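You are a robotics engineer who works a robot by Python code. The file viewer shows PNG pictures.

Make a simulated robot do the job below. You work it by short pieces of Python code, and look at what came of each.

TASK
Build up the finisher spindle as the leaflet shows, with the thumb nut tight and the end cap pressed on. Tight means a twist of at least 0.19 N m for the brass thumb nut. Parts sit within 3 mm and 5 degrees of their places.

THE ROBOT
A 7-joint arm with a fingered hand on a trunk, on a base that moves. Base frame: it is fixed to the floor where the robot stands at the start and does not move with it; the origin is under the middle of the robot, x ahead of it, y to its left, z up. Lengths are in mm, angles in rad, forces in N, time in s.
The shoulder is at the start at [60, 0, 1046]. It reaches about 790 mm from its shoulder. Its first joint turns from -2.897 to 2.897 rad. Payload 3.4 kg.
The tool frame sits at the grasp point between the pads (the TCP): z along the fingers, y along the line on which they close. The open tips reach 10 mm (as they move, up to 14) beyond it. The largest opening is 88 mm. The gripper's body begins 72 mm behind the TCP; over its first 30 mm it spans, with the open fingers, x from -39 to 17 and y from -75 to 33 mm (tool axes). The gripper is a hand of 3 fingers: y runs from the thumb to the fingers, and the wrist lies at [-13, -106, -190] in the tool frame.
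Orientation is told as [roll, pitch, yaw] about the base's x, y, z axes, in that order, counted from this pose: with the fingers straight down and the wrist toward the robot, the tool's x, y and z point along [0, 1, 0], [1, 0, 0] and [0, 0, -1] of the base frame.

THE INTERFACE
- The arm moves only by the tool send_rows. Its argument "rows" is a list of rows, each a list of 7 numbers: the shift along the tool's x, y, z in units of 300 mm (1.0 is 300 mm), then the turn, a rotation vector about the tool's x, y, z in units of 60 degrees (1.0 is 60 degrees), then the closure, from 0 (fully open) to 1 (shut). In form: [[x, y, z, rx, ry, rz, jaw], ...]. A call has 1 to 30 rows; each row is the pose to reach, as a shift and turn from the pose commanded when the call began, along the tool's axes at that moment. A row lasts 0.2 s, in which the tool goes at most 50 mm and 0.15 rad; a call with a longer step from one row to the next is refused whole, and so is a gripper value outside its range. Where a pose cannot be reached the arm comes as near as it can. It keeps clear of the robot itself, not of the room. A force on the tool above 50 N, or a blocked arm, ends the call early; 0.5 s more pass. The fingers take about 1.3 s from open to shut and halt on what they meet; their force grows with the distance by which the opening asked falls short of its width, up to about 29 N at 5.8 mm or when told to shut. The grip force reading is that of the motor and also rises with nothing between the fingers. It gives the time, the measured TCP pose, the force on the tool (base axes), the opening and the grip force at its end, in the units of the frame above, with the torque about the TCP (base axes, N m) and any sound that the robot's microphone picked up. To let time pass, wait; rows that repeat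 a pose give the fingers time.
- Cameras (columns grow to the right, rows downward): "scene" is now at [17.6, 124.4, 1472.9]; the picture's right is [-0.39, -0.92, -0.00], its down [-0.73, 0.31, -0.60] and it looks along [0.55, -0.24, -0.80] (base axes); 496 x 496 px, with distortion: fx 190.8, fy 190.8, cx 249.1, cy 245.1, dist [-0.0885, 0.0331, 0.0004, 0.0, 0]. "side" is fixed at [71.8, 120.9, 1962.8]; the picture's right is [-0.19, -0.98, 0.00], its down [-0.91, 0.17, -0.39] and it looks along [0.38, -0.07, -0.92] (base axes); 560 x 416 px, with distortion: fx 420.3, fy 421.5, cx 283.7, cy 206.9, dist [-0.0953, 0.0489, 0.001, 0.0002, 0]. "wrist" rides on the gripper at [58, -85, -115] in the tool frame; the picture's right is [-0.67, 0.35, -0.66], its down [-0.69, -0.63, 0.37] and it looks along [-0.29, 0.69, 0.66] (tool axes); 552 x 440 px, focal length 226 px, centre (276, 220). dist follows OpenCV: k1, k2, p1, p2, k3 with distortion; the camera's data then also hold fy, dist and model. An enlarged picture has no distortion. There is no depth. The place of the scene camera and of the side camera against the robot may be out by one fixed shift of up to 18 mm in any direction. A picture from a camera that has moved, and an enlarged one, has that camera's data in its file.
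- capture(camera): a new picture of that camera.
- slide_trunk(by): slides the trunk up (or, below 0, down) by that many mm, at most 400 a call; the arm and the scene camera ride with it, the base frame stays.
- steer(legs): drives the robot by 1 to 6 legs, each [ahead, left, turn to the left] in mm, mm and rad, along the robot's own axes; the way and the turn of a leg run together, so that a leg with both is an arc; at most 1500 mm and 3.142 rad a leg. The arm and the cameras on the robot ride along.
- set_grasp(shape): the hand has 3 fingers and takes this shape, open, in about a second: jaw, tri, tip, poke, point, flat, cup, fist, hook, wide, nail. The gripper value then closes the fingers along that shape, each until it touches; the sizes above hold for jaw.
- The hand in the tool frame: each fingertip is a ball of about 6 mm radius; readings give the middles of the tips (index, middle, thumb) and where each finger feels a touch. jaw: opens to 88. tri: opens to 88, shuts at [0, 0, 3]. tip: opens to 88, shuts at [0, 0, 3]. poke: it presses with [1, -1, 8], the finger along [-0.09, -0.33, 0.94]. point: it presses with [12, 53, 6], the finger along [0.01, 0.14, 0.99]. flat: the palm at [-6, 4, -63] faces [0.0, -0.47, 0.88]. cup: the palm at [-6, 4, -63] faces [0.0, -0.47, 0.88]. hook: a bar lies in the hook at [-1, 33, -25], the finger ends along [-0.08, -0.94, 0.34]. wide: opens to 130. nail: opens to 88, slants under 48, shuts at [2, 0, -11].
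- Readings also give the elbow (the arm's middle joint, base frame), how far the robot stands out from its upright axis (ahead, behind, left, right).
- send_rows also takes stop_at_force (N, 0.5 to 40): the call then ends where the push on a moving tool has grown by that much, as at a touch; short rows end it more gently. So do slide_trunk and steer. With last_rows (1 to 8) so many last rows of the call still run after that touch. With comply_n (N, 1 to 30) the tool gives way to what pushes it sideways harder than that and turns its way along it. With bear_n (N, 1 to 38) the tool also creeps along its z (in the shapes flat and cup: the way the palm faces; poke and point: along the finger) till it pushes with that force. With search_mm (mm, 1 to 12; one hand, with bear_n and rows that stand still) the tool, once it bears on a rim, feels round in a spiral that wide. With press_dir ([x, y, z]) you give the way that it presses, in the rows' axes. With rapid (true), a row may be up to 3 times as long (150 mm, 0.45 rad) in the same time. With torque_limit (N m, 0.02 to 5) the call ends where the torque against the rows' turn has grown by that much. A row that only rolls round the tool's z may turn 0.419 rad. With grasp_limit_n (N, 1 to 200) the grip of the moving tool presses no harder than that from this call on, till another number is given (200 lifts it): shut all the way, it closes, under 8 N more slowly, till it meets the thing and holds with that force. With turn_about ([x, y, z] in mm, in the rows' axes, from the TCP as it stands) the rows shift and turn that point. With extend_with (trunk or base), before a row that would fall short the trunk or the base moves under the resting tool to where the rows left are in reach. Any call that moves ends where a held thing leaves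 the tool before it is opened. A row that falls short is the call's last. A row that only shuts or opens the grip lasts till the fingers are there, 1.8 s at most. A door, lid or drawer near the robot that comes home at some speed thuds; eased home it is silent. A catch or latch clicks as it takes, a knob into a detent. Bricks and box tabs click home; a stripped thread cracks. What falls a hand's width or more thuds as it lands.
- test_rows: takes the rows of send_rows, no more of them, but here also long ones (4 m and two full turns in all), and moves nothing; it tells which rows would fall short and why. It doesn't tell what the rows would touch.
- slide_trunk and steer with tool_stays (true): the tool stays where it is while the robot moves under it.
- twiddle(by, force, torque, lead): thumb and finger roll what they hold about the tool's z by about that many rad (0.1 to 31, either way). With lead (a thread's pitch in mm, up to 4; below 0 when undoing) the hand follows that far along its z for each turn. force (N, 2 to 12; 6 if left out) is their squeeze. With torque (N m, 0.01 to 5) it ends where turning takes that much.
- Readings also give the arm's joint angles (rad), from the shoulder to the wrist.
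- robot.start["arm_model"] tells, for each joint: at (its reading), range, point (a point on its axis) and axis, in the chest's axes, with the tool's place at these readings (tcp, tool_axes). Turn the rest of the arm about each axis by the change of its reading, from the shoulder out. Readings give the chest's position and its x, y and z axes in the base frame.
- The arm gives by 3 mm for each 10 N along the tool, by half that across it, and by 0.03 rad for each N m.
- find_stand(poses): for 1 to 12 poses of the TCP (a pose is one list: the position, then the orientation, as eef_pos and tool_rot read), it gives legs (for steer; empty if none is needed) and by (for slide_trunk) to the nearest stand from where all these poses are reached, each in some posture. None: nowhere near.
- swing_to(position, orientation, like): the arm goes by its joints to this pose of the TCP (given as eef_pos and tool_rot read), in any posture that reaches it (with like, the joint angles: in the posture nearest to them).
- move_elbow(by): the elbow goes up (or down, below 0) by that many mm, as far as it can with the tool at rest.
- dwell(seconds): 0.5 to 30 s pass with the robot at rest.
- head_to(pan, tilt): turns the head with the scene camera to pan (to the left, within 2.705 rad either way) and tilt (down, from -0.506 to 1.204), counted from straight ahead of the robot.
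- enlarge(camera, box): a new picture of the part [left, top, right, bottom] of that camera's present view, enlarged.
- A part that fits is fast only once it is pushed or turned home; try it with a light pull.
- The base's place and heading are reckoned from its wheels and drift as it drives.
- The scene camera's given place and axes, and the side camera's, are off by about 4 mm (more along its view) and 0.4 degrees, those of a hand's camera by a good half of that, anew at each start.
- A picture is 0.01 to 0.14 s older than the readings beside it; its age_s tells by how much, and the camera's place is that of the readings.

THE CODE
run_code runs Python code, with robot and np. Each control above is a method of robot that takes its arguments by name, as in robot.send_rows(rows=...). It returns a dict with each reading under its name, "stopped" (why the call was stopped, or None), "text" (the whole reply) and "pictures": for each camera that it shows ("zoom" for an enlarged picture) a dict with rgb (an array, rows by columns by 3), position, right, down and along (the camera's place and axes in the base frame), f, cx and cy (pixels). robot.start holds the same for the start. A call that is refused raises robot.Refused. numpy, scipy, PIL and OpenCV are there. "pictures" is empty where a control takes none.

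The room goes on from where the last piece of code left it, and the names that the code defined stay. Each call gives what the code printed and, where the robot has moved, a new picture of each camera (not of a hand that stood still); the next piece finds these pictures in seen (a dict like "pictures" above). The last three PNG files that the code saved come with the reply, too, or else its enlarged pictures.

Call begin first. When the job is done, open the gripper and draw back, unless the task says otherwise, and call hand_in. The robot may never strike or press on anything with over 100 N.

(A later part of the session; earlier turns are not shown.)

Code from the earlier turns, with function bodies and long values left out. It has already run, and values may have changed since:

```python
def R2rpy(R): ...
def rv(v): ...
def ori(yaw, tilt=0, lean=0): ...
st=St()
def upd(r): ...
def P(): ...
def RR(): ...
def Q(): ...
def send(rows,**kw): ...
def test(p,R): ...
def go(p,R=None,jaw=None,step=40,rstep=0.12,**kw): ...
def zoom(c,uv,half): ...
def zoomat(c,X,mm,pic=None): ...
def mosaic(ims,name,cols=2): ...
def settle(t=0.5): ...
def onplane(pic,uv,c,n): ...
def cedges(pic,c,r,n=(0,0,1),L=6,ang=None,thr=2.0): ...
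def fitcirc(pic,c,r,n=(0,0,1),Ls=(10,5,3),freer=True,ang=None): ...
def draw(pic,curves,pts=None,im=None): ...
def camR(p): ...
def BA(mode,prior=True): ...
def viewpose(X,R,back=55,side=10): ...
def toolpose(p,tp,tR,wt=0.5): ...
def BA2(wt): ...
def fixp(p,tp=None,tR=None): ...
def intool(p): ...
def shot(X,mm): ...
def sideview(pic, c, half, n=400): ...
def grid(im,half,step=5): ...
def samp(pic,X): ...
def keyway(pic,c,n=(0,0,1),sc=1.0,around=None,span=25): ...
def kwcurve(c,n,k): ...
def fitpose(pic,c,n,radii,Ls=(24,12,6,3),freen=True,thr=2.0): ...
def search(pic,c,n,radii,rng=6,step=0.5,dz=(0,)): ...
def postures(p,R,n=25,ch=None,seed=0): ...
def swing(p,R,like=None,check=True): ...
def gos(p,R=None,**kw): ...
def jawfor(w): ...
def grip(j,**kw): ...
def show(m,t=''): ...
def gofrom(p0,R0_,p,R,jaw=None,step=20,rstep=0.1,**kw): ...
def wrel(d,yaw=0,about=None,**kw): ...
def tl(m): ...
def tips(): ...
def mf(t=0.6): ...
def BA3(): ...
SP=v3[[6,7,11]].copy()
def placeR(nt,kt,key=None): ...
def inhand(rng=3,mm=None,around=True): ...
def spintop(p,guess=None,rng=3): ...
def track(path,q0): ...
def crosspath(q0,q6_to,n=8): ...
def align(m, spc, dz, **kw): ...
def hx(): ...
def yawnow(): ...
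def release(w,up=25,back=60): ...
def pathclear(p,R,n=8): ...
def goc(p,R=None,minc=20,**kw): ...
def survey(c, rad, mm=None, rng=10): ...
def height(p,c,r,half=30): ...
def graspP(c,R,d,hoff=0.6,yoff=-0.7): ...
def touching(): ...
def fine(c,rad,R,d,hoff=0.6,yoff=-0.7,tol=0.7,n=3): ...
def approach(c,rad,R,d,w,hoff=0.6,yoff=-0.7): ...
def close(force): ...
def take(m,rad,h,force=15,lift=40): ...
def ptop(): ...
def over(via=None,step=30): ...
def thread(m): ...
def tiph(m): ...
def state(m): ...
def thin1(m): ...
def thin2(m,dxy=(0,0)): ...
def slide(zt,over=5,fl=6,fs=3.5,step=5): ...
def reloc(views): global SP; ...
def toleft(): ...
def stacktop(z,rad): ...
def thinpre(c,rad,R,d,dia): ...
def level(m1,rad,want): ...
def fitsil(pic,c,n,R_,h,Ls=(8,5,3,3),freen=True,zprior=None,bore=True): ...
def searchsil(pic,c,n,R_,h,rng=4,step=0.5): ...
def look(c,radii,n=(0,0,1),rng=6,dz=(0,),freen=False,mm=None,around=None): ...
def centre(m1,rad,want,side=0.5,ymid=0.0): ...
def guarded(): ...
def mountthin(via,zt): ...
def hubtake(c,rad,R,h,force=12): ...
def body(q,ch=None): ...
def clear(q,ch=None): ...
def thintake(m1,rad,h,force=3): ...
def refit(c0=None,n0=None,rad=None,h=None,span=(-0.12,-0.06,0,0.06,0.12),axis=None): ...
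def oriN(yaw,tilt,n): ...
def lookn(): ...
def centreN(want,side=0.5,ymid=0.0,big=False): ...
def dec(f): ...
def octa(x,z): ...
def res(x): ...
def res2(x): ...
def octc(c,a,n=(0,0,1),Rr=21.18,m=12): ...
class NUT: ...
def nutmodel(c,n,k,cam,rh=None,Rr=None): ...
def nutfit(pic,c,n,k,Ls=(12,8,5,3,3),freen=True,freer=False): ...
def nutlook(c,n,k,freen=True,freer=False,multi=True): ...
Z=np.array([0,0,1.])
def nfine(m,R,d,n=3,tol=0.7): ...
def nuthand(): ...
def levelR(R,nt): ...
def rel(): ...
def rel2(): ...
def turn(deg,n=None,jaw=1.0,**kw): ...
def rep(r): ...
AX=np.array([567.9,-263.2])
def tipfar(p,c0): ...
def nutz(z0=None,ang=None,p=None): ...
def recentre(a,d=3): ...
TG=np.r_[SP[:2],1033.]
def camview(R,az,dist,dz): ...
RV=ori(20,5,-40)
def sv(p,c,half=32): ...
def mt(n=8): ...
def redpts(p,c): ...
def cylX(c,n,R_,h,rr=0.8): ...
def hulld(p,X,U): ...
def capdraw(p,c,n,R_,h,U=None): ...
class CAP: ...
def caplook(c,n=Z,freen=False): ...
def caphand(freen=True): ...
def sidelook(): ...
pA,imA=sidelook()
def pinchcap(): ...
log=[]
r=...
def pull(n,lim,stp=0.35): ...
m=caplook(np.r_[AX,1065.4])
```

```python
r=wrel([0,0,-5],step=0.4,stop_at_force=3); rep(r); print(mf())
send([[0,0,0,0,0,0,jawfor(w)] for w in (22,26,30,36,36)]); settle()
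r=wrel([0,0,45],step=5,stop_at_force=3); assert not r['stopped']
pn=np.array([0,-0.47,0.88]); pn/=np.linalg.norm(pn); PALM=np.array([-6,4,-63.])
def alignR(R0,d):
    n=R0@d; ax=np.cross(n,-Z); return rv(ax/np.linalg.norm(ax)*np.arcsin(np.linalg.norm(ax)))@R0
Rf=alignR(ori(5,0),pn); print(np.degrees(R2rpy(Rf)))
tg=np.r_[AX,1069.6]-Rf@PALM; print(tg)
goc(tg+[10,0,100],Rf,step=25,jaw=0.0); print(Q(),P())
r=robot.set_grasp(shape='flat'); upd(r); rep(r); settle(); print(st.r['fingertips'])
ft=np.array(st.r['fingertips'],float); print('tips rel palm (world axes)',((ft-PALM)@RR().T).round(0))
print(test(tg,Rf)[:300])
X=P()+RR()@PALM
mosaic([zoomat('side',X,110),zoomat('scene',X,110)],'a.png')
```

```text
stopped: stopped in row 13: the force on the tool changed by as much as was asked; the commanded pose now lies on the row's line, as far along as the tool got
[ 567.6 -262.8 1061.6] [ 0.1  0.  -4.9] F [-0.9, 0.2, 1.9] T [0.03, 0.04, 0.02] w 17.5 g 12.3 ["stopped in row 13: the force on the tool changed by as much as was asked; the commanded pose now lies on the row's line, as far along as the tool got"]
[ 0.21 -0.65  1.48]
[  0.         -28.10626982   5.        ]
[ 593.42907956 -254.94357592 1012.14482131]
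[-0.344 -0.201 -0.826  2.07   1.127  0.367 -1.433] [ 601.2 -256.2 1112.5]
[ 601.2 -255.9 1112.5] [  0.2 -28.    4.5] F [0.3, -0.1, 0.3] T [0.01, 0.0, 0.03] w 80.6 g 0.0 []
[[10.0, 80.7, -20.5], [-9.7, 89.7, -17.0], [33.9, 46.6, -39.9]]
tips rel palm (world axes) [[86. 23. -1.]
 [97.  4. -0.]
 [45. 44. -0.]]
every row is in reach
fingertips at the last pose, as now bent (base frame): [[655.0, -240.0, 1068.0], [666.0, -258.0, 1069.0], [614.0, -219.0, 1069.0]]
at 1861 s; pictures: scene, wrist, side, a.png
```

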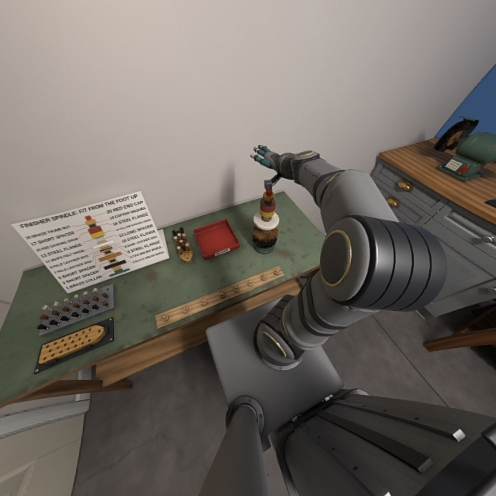

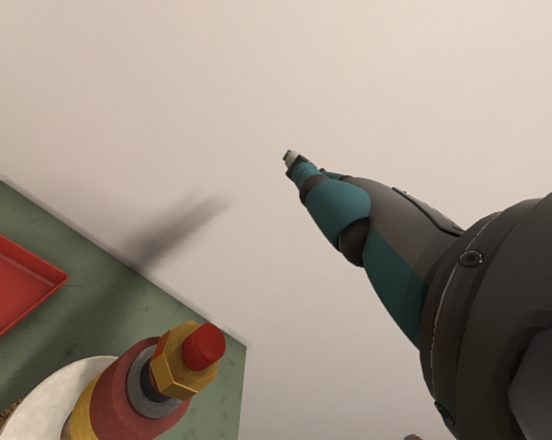

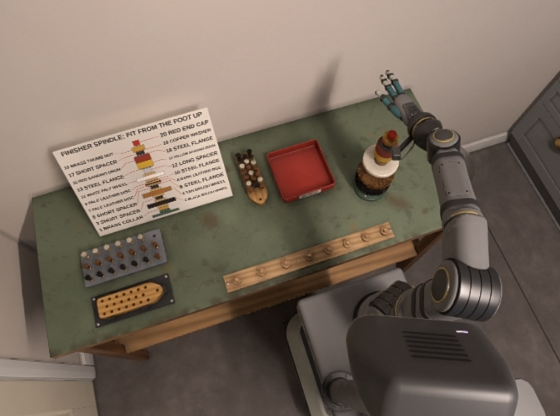

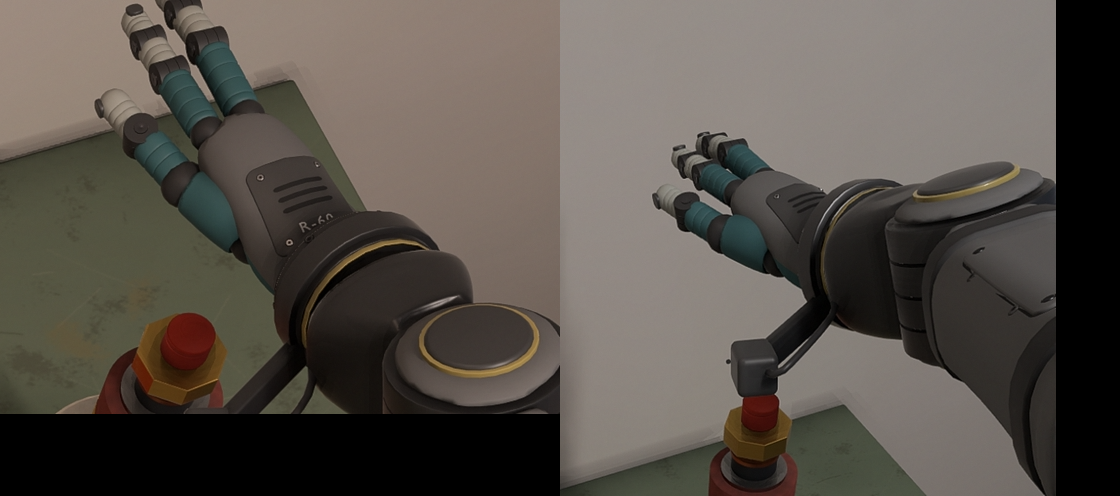

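```python
r=go(tg+[0,0,25],Rf,jaw=0.0,step=6,stop_at_force=3); settle(); print(r['stopped'],Q())
e=np.r_[AX+[0.1,0],1069.6+14]-(P()+RR()@PALM); r=wrel(e,jaw=0.0,step=3,stop_at_force=3); settle(); print(r['stopped'],P()+RR()@PALM)
ims=[shot(np.r_[AX,1070],40)]
if not r['stopped']:
    r=wrel([0,0,-22],jaw=0.0,step=0.8,stop_at_force=3); rep(r); print(mf(),mt(4),st.r.get('touch'),P()+RR()@PALM)
ims.append(shot(np.r_[AX,1070],40))
mosaic(ims,'a.png')
```

```text
None [-0.454 -0.077 -1.007  2.236  1.775  0.457 -2.103]
None [ 567.65899939 -264.41026318 1083.34230893]
stopped: stopped in row 25: the force on the tool changed by as much as was asked; the commanded pose now lies on the row's line, as far along as the tool got
[ 593.9 -254.3 1009.8] [  0.2 -28.1   5.1] F [-0.7, 0.4, 0.5] T [-0.01, 0.03, 0.01] w 0.0 g 0.0 ["stopped in row 25: the force on the tool changed by as much as was asked; the commanded pose now lies on the row's line, as far along as the tool got"]
[0.2  0.12 1.23] (array([-0.08, -0.03,  0.52]), array([-0.02 ,  0.01 , -0.002])) None [ 566.04194317 -263.88533376 1065.85334154]
at 1875 s; pictures: scene, wrist, side, a.png
```

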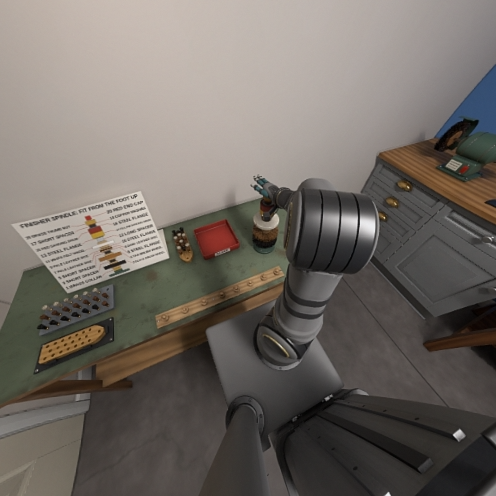

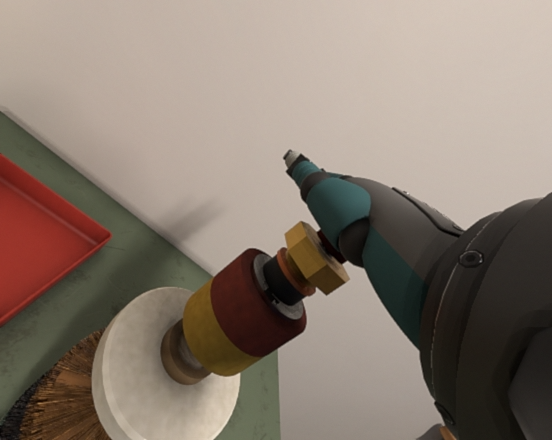

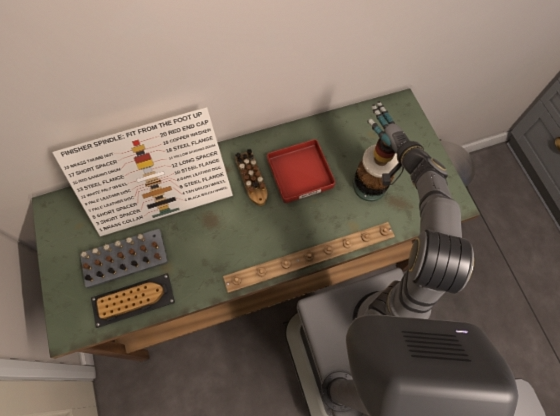

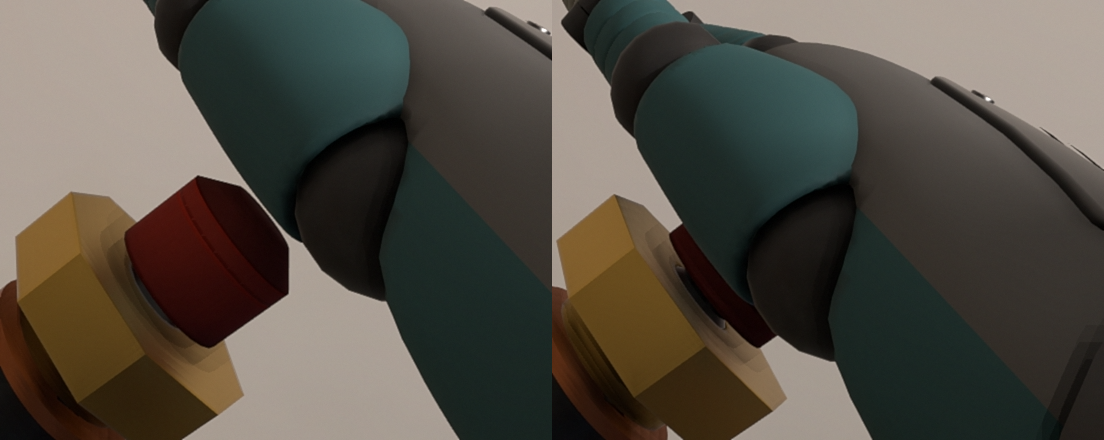

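```python
def press(Fp,n=8):
    r=robot.send_rows(rows=[[0,0,0,0,0,0,0.0]]*n,bear_n=Fp); upd(r); rep(r); t=r['text']
    F,T=mt(3)
    # point of the force's line at crown height
    rz=1069.6-P()[2]; rx=(rz*F[0]-1000*T[1])/F[2]; ry=(1000*T[0]+rz*F[1])/F[2]
    print('    F',F,'line-axis',(P()[:2]+[rx,ry]-AX).round(1),'palm',(P()+RR()@PALM).round(1),st.r.get('touch'))
    return r,F
for Fp in (6,12,18,24):
    r,F=press(Fp)
    if r['stopped'] or np.hypot(*F[:2])>2+0.4*F[2]: break
mosaic([shot(np.r_[AX,1060],35)],'a.png')
```

```text
[ 593.7 -253.2 1007.1] [ -0.1 -28.    5.4] F [1.1, -0.6, 4.9] T [0.0, 0.11, -0.01] w 0.0 g 0.0 ['mean force: [0.12, 0.62, 4.08]']
    F [0.27 0.73 3.8 ] line-axis [4.  9.7] palm [ 568.4 -261.6 1064.3] None
[ 592.6 -255.7 1005.3] [ -0.2 -27.8   5.4] F [0.6, 1.1, 12.4] T [-0.16, 0.32, -0.02] w 0.0 g 0.1 ['mean force: [0.37, 0.49, 10.59]']
    F [ 0.1   1.07 12.93] line-axis [2.8 0.8] palm [ 567.4 -264.1 1062.8] None
[ 592.6 -255.6 1005. ] [ -0.2 -27.8   5.4] F [0.7, 0.1, 19.1] T [-0.07, 0.4, -0.02] w 0.0 g 0.0 ['mean force: [0.55, 0.41, 17.05]']
    F [ 0.3   0.17 17.47] line-axis [3.7 1.4] palm [ 567.4 -263.8 1062.6] None
[ 592.5 -254.9 1003.9] [ -0.2 -27.8   5.4] F [0.0, 0.3, 24.1] T [-0.15, 0.5, -0.01] w 0.0 g 0.0 ['mean force: [0.7, 0.25, 23.37]']
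    F [ 0.97  0.07 23.73] line-axis [5.9 1.9] palm [ 567.4 -263.1 1061.5] None
at 1888 s; pictures: scene, wrist, side, a.png
```

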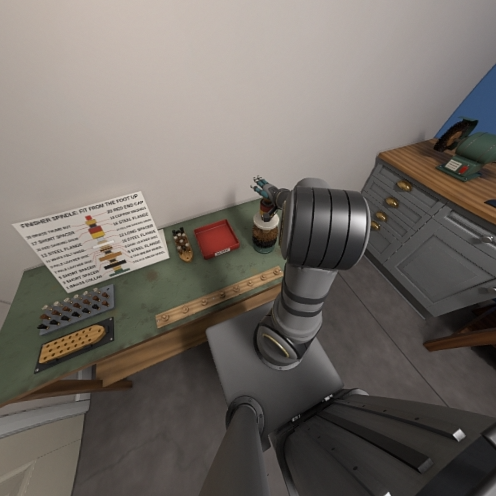

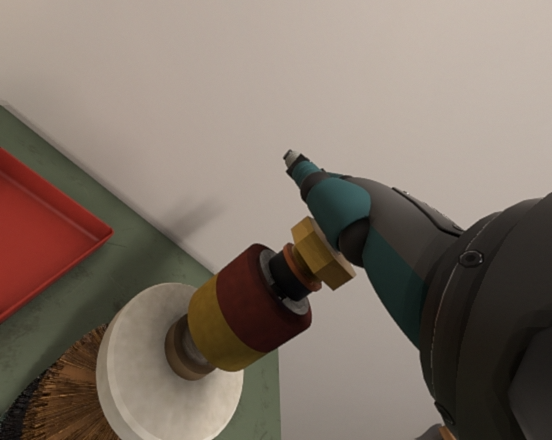

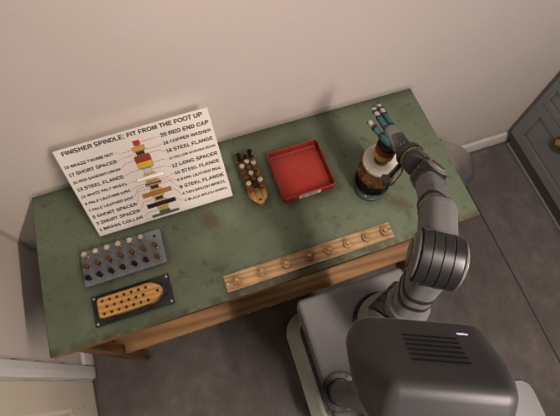

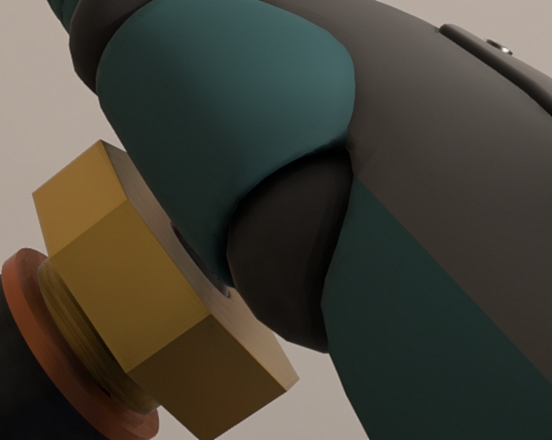

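```python
r,F=press(31)
r=wrel([0,0,25],jaw=0.0,step=3); rep(r); print(mf())
r=wrel([0,0,60],jaw=0.0,step=8); rep(r)
goc(np.array([600,-300,1115.]),ori(0,0,-10),step=25,jaw=0.0)
r=robot.set_grasp(shape='tip'); upd(r); grip(jawfor(36))
pC,imC=sidelook(); print(pC['position'])
mosaic([imA,imC],'a.png')
```

```text
[ 592.5 -255.1 1003.7] [ -0.5 -27.8   5.5] F [1.6, 0.3, 30.3] T [-0.18, 0.65, -0.07] w 0.0 g 0.0 ['mean force: [0.6, 0.27, 29.93]']
    F [ 0.5   0.9  30.03] line-axis [3.8 3. ] palm [ 567.3 -263.  1061.3] None
[ 592.4 -254.8 1016.4] [ -0.1 -28.1   5.2] F [0.4, 0.5, -0.2] T [0.04, 0.02, 0.0] w 0.0 g 0.0 []
[-0.05  0.06  0.38]
[ 592.3 -255.9 1075.8] [ -0.1 -28.1   5.3] F [0.3, 0.3, 0.4] T [0.02, 0.02, -0.01] w 0.0 g 0.0 []
Traceback (most recent call last):
  File "code213", line 4, in <module>
    goc(np.array([600,-300,1115.]),ori(0,0,-10),step=25,jaw=0.0)
    ~~~^^^^^^^^^^^^^^^^^^^^^^^^^^^^^^^^^^^^^^^^^^^^^^^^^^^^^^^^^
Exception: not clear [  7 477 223]
at 1896 s; pictures: scene, wrist, side
```

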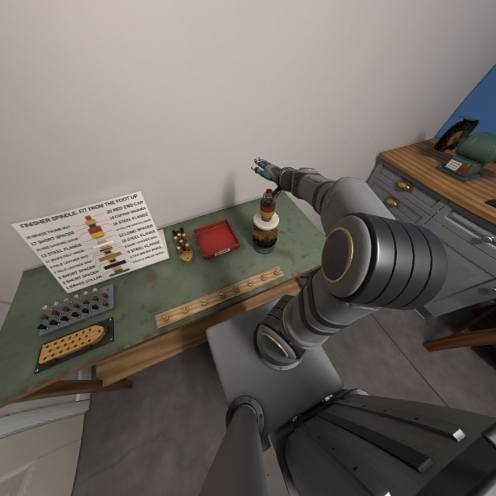

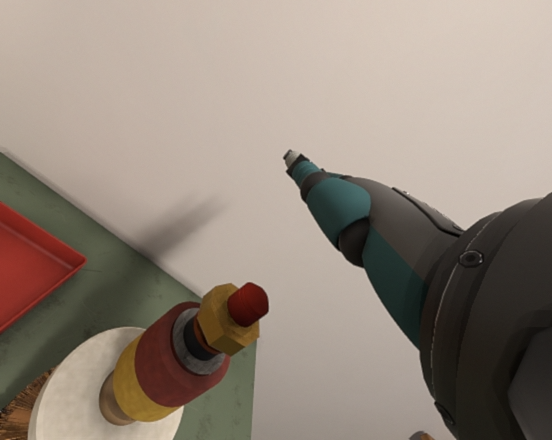

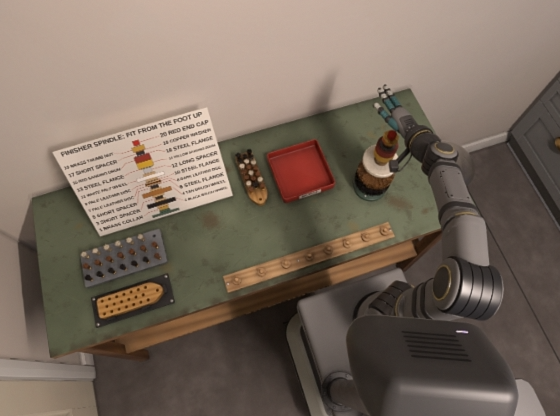

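```python
r=wrel([0,-10,45],jaw=0.0,step=10); rep(r)
goc(np.array([600,-310,1125.]),ori(0,0,-10),step=25,jaw=0.0)
r=robot.set_grasp(shape='tip'); upd(r); grip(jawfor(36))
pC,imC=sidelook(); print(pC['position'])
mosaic([imA,imC],'a.png')
```

```text
[ 591.5 -264.6 1120.7] [ -0.1 -28.1   5.2] F [-0.3, -0.7, -0.3] T [0.0, 0.0, 0.0] w 0.0 g 0.1 []
[ 451.75428758 -391.98160026 1047.99629701]
at 1905 s; pictures: scene, wrist, side, a.png
```

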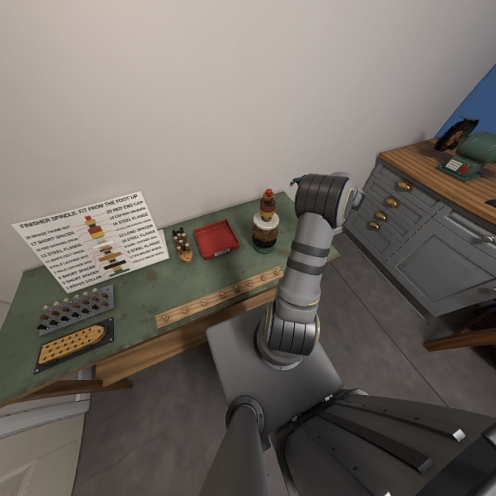

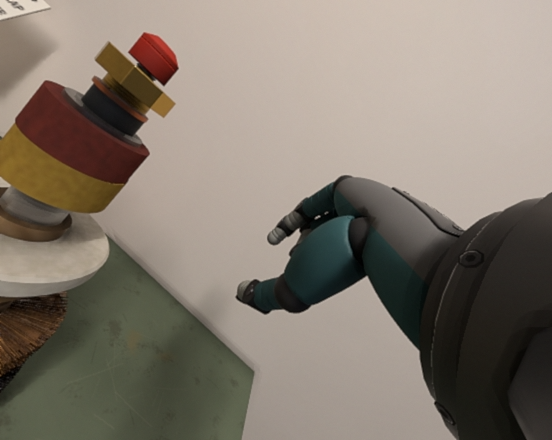

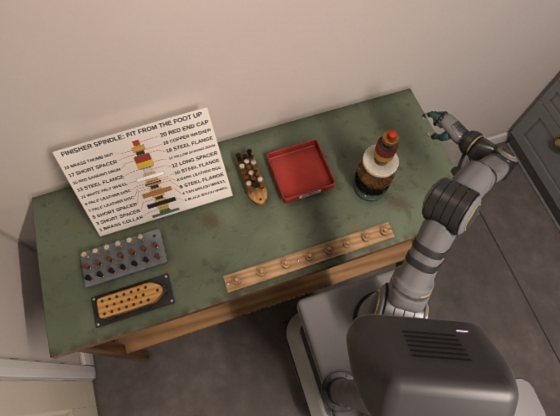

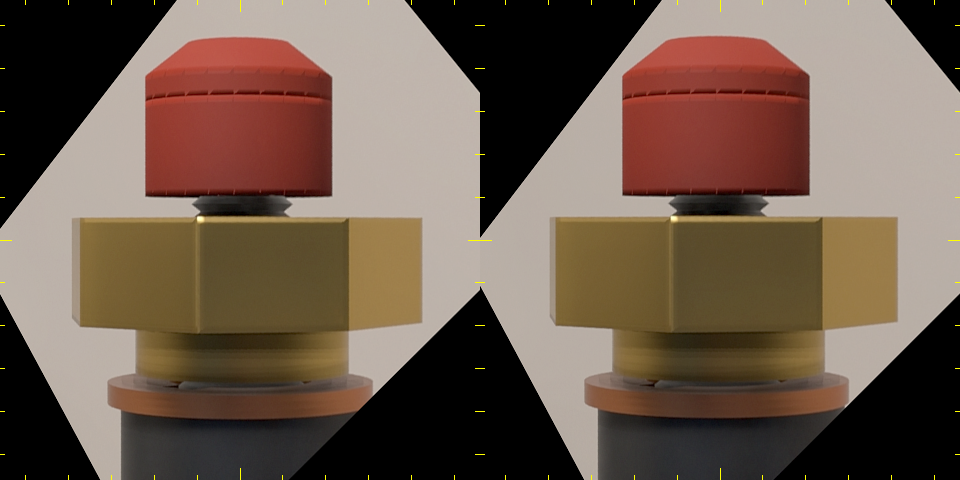

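```python
goc(np.array([610,-395,1110.]),ori(15,5,-25),step=30)
goc(np.array([590,-340,1125.]),ori(0,0,-5),step=30)
R=ori(-5,0); m=pinchcap(); f=mf(1.5); print(f)
if np.hypot(*f[:2])>0.9: wrel([*(np.clip(f[:2]*0.5,-1,1)),0],step=1.5); print(mf(1.5))
ims=[caplook(m['c'])['im']]
pull(12,1.5)
print(mf(2.0))
m=caplook(np.r_[AX,1065.4]); show(m); state(m); ims.append(m['im'])
mosaic(ims,'a.png')
```

```text
c [ 567.22 -262.8  1066.41] n [ 0. -0.  1.] key 0 fit 0.71 0
36.6 0.1 None [[-0.8, 23.9, 3.6], [0.0, -24.8, 3.2]]
    tips above top [-5.9 -5.6]  side [-1.8 -1. ]  y [ 23.6 -25.1]
err [ 0.44  1.02 -0.45]
grip [-0.26  0.09 -0.04] 18.8 8.2 [[-0.7, 10.0, 3.6], None, [0.0, -11.1, 0.7]]
 c [ 567.8 -264.1 1065.6] n [ 0. -0.  1.] key 0 fit 0.63 0
18.8 8.2 [[-0.7, 10.0, 3.6], None, [0.0, -11.1, 0.7]] [[-0.4, 12.8, 2.7], [-0.3, -14.8, 1.7]]
    tips above top [-5.9 -5. ]  side [-0.3 -0.2]  y [ 12.7 -14.9]
[-0.26 -0.24  0.02]
0 1063.2 [ 0.24 -0.59 -0.06] []
1 1063.2 [ 0.41 -0.51  0.1 ] []
2 1063.2 [ 0.73 -0.46 -0.04] []
3 1063.2 [ 0.69 -0.61  0.07] []
4 1063.7 [-0.99 -0.12 -2.58] []
[-1.18 -0.31 -2.56]
 c [ 567.5  -263.48 1065.9 ] n [ 0. -0.  1.] key 0 fit 0.61 0
18.8 7.9 [[0.1, 9.8, 3.2], None, [0.3, -11.3, 0.7]] [[-0.4, 12.8, 2.7], [-0.1, -16.7, 2.2]]
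    tips above top [-5.3 -4.9]  side [-0.3 -0. ]  y [ 12.9 -16.6]
at 1926 s; pictures: scene, wrist, side, a.png
```

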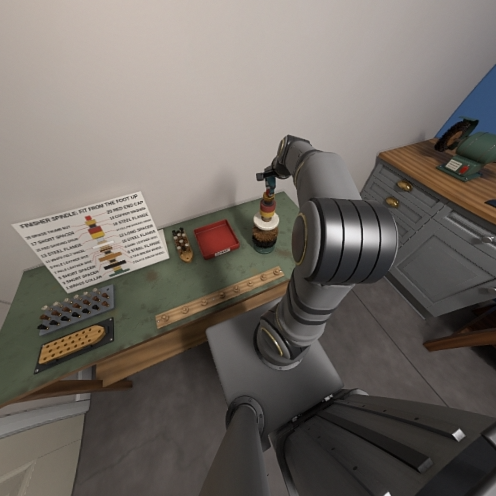

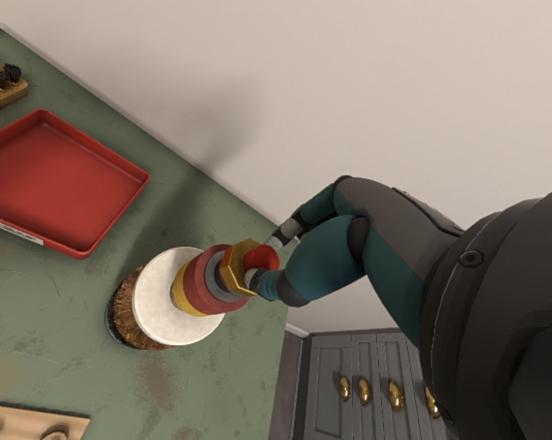

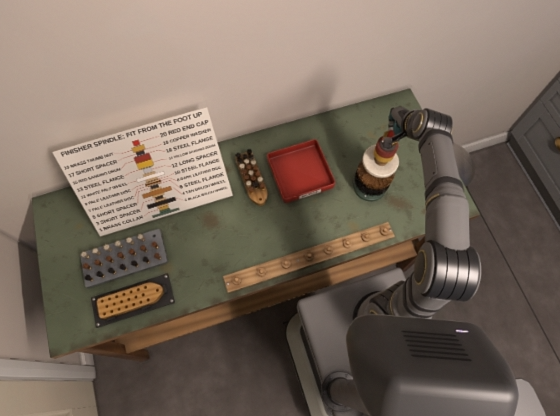

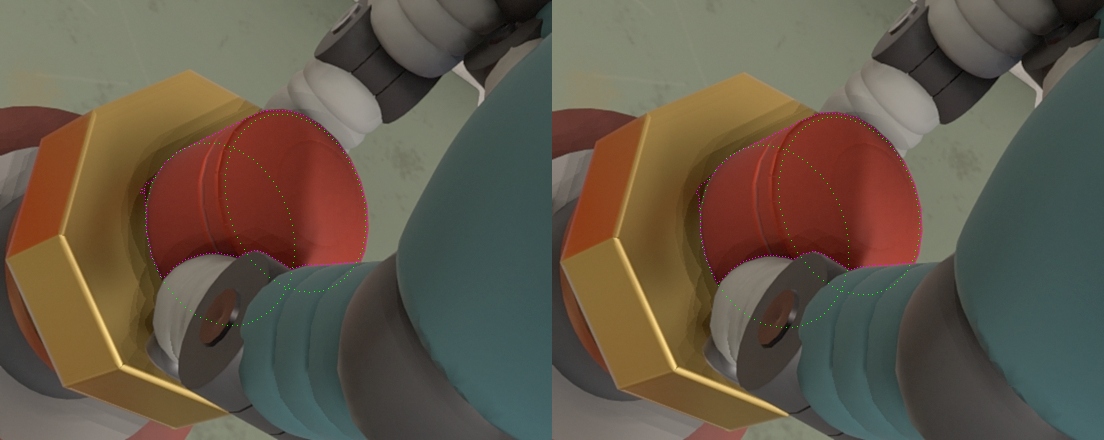

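```python
r=wrel([0,0,-1.5],step=0.5); print(mf())
send([[0,0,0,0,0,0,jawfor(w)] for w in (24,28,32,38,38)]); settle()
r=wrel([0,0,45],step=5,stop_at_force=3); assert not r['stopped']
goc(tg+[10,0,105],Rf,step=25,jaw=0.0)
r=robot.set_grasp(shape='flat'); upd(r); settle()
r=go(tg+[0,0,25],Rf,jaw=0.0,step=6,stop_at_force=3); settle(); assert not r['stopped']
e=np.r_[AX+[-0.5,-0.5],1069.6+6]-(P()+RR()@PALM); r=wrel(e,jaw=0.0,step=3,stop_at_force=3); settle(); print(r['stopped'],P()+RR()@PALM)
r=wrel([0,0,-14],jaw=0.0,step=0.8,stop_at_force=3); print(bool(r['stopped']),mf(),P()+RR()@PALM)
for Fp in (10,20,30):
    r,F=press(Fp)
    if r['stopped'] or np.hypot(*F[:2])>2+0.4*F[2]: break
r=wrel([0,0,25],jaw=0.0,step=3); rep(r)
r=wrel([0,-10,100],jaw=0.0,step=10); rep(r)
```

```text
[ 0.37 -0.46  0.06]
None [ 566.53858516 -263.27569436 1074.64860407]
stopped: stopped in row 15: the force on the tool changed by as much as was asked; the commanded pose now lies on the row's line, as far along as the tool got
True [0.1  0.2  0.78] [ 567.62063128 -264.04750007 1065.67498815]
[ 592.2 -255.  1006.2] [ -0.2 -28.1   5.4] F [-0.6, 0.5, 9.5] T [-0.12, 0.22, -0.01] w 0.2 g 0.1 ['mean force: [0.57, 0.34, 7.64]']
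    F [1.13 0.8  8.57] line-axis [2.4 5. ] palm [ 566.7 -263.  1063.3] None
[ 591.3 -254.3 1005.4] [ -0.4 -27.8   5.4] F [0.7, 0.5, 20.3] T [-0.17, 0.53, 0.02] w 0.2 g 0.1 ['mean force: [0.97, 0.45, 18.02]']
    F [ 1.63  0.63 21.1 ] line-axis [3.4 5.6] palm [ 566.  -262.3 1063. ] None
[ 591.4 -254.3 1005.1] [ -0.4 -27.7   5.6] F [-0.7, -0.7, 28.6] T [-0.14, 0.59, 0.03] w 0.2 g 0.0 ['mean force: [0.23, 0.1, 28.04]']
    F [ 0.5  -0.33 28.83] line-axis [3.8 2.4] palm [ 566.3 -262.3 1062.8] None
[ 590.8 -255.7 1020.4] [ -0.1 -28.3   5.3] F [0.6, 0.2, -0.5] T [-0.01, 0.03, 0.01] w 0.2 g 0.1 []
[ 593.2 -265.9 1118.2] [ -0.2 -28.2   5.4] F [0.5, -0.5, -0.4] T [0.01, 0.0, 0.0] w 0.2 g 0.0 []
at 1961 s; pictures: scene, wrist, side
```

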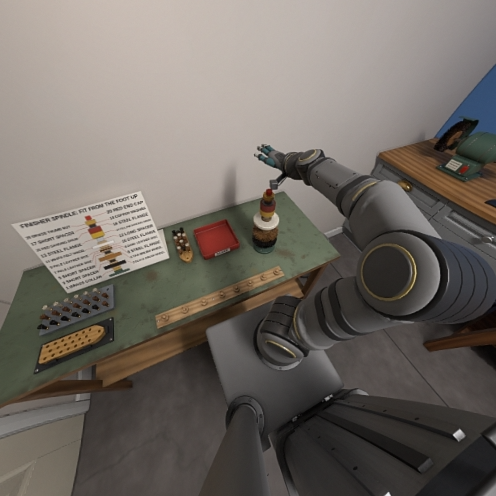

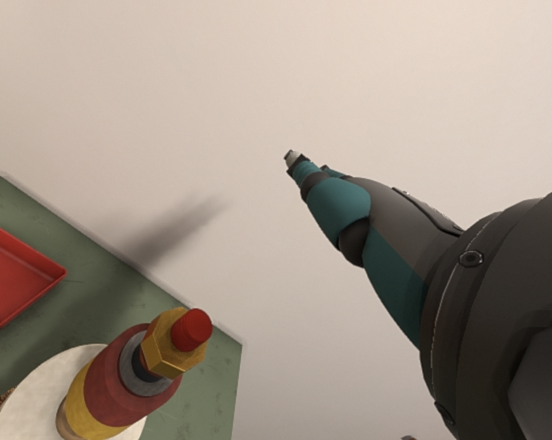

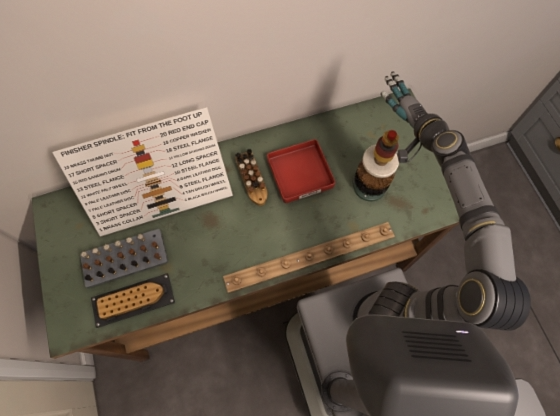

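```python
goc(np.array([600,-310,1125.]),ori(0,0,-10),step=25,jaw=0.0)
r=robot.set_grasp(shape='tip'); upd(r); grip(jawfor(36))
pD,imD=sidelook(); ims=[imD]
TG0=TG.copy()
for zc,half in ((985,52),(905,52),(830,62)):
    TG=np.r_[SP[:2],zc]; pv,uv,_=camview(RV,228,200,6)
    try:
        goc(pv,RV,step=25); settle(); p=shot(TG,half*1.35); ims.append(sv(p,TG,half)); print(zc,P(),clear(Q()))
    except Exception as e: print(zc,e)
TG=TG0
mosaic(ims,'a.png')
mosaic([zoom('side',(155,180),50)],'b.png')
```

```text
985 [ 583.7 -407.5  954.9] (105, 568, 169)
905 [ 585.7 -409.7  874. ] (85, 563, 89)
830 not clear [ 78 555  13]
at 1972 s; pictures: scene, wrist, side, a.png, b.png
```

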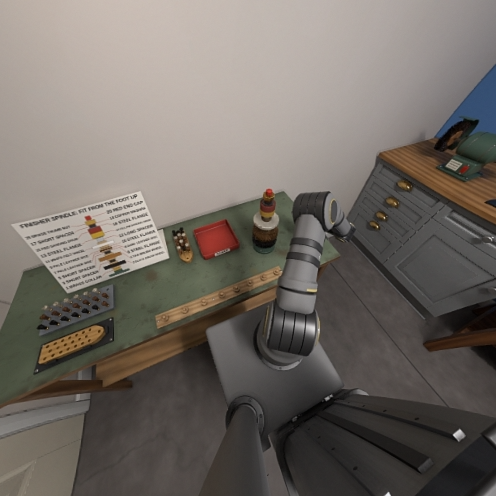

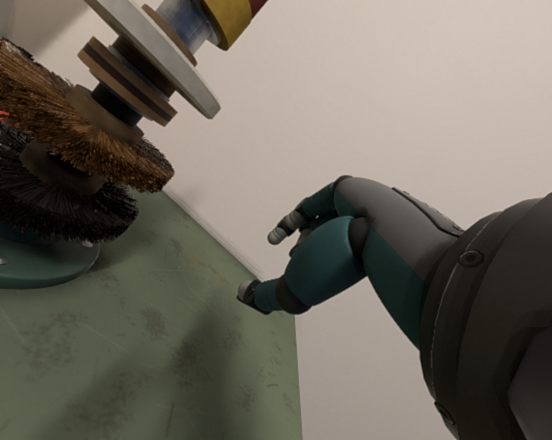

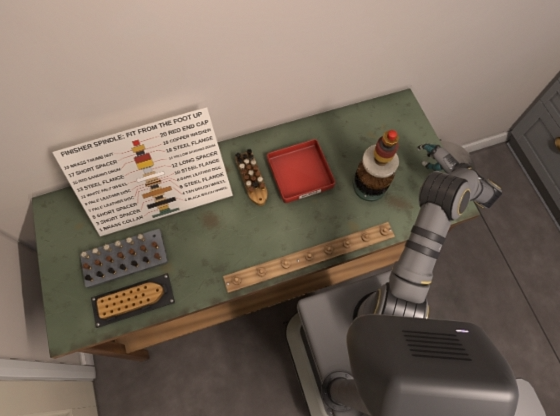

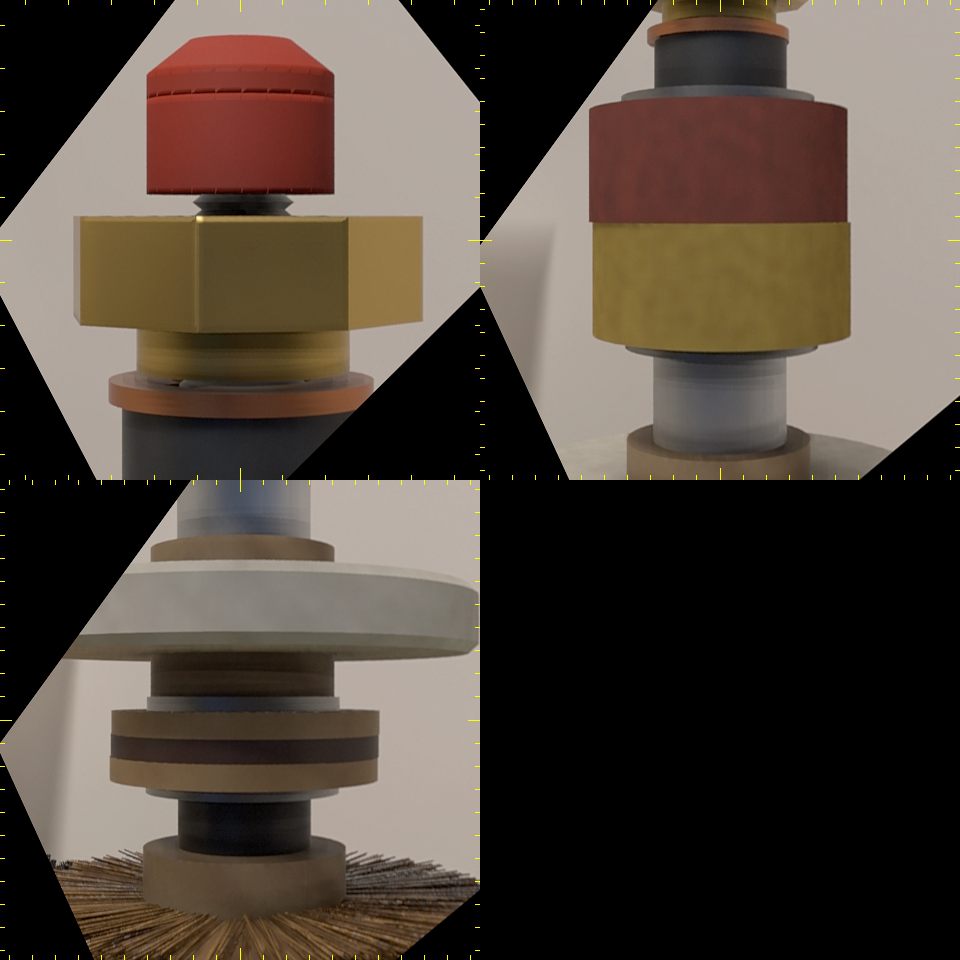

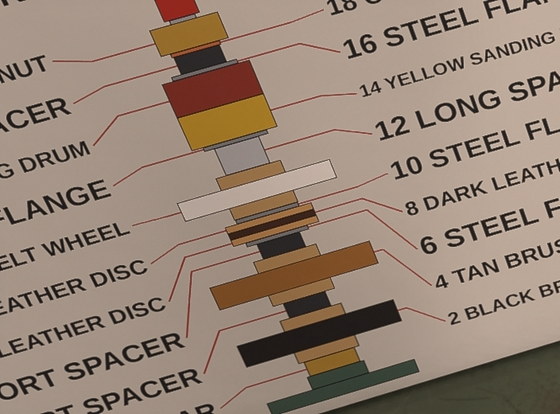

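```python
goc(np.array([590,-430,1000.]),RV,step=30)
goc(np.array([520,-450,1080.]),ori(-10,0,-15),step=30)
grip(0.0,grasp_limit_n=200); settle(1.5); print(P(),clear(Q()),st.r['width'],mf())
mosaic([zoomat('scene',np.r_[SP[:2],910.],190),zoom('side',(260,190),220),zoomat('wrist',np.r_[SP[:2],830.],80)],'a.png')
```

```text
[ 520.5 -450.  1078.5] (172, 568, 223) 81.2 [-0.4   0.49 -0.04]
at 1982 s; pictures: scene, wrist, side, a.png
```

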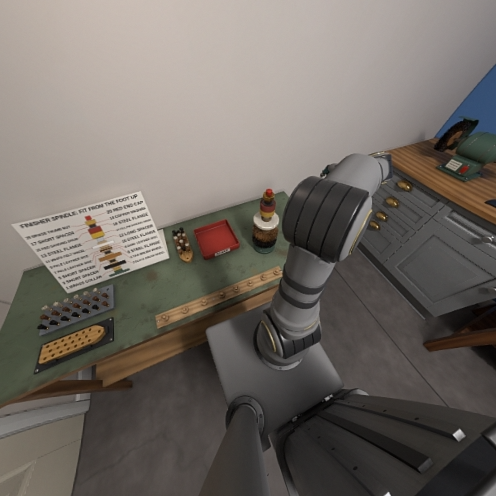

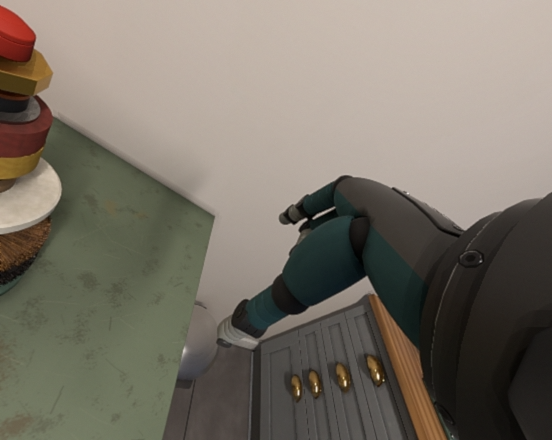

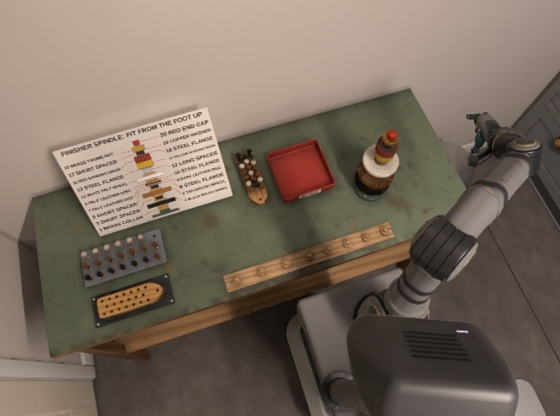

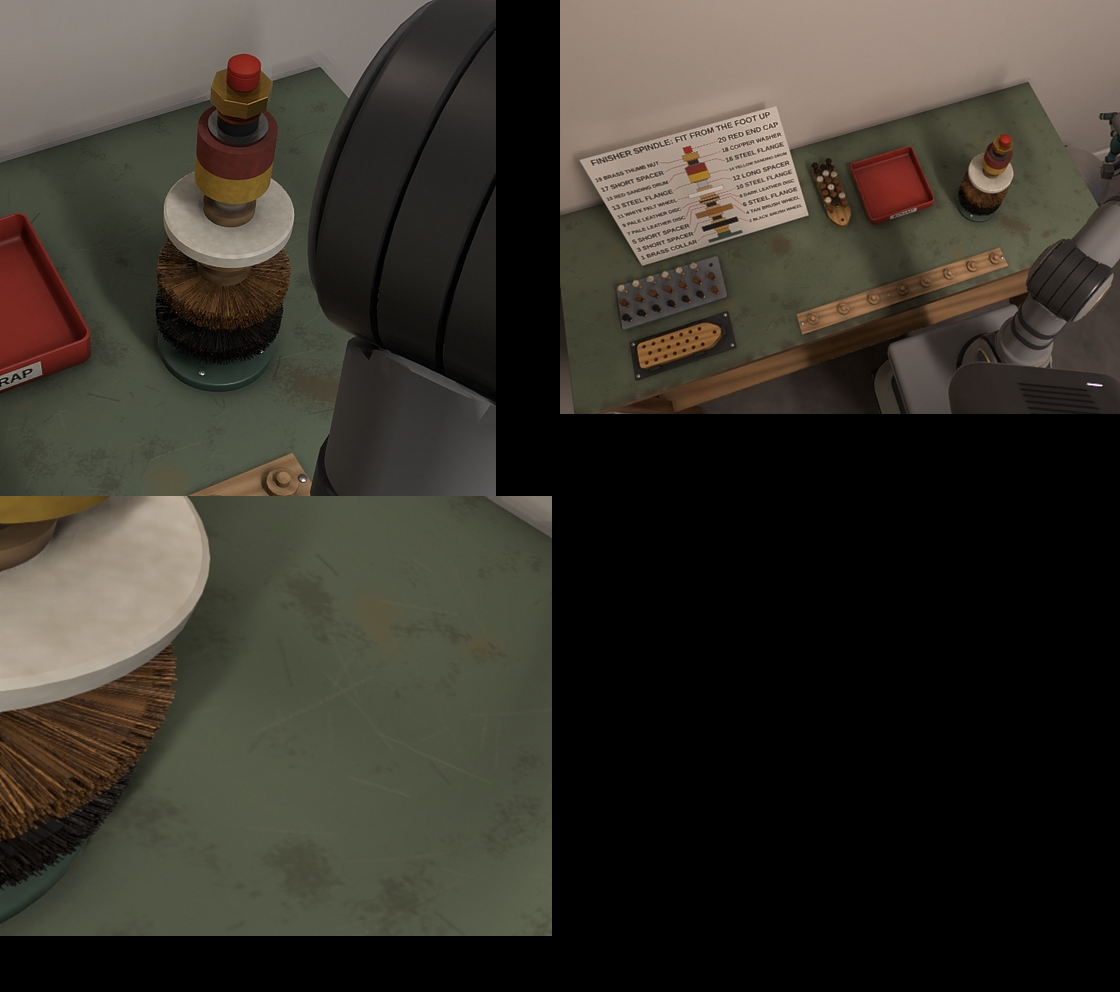

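Request:
hand_in()

```text
Handed in.
```

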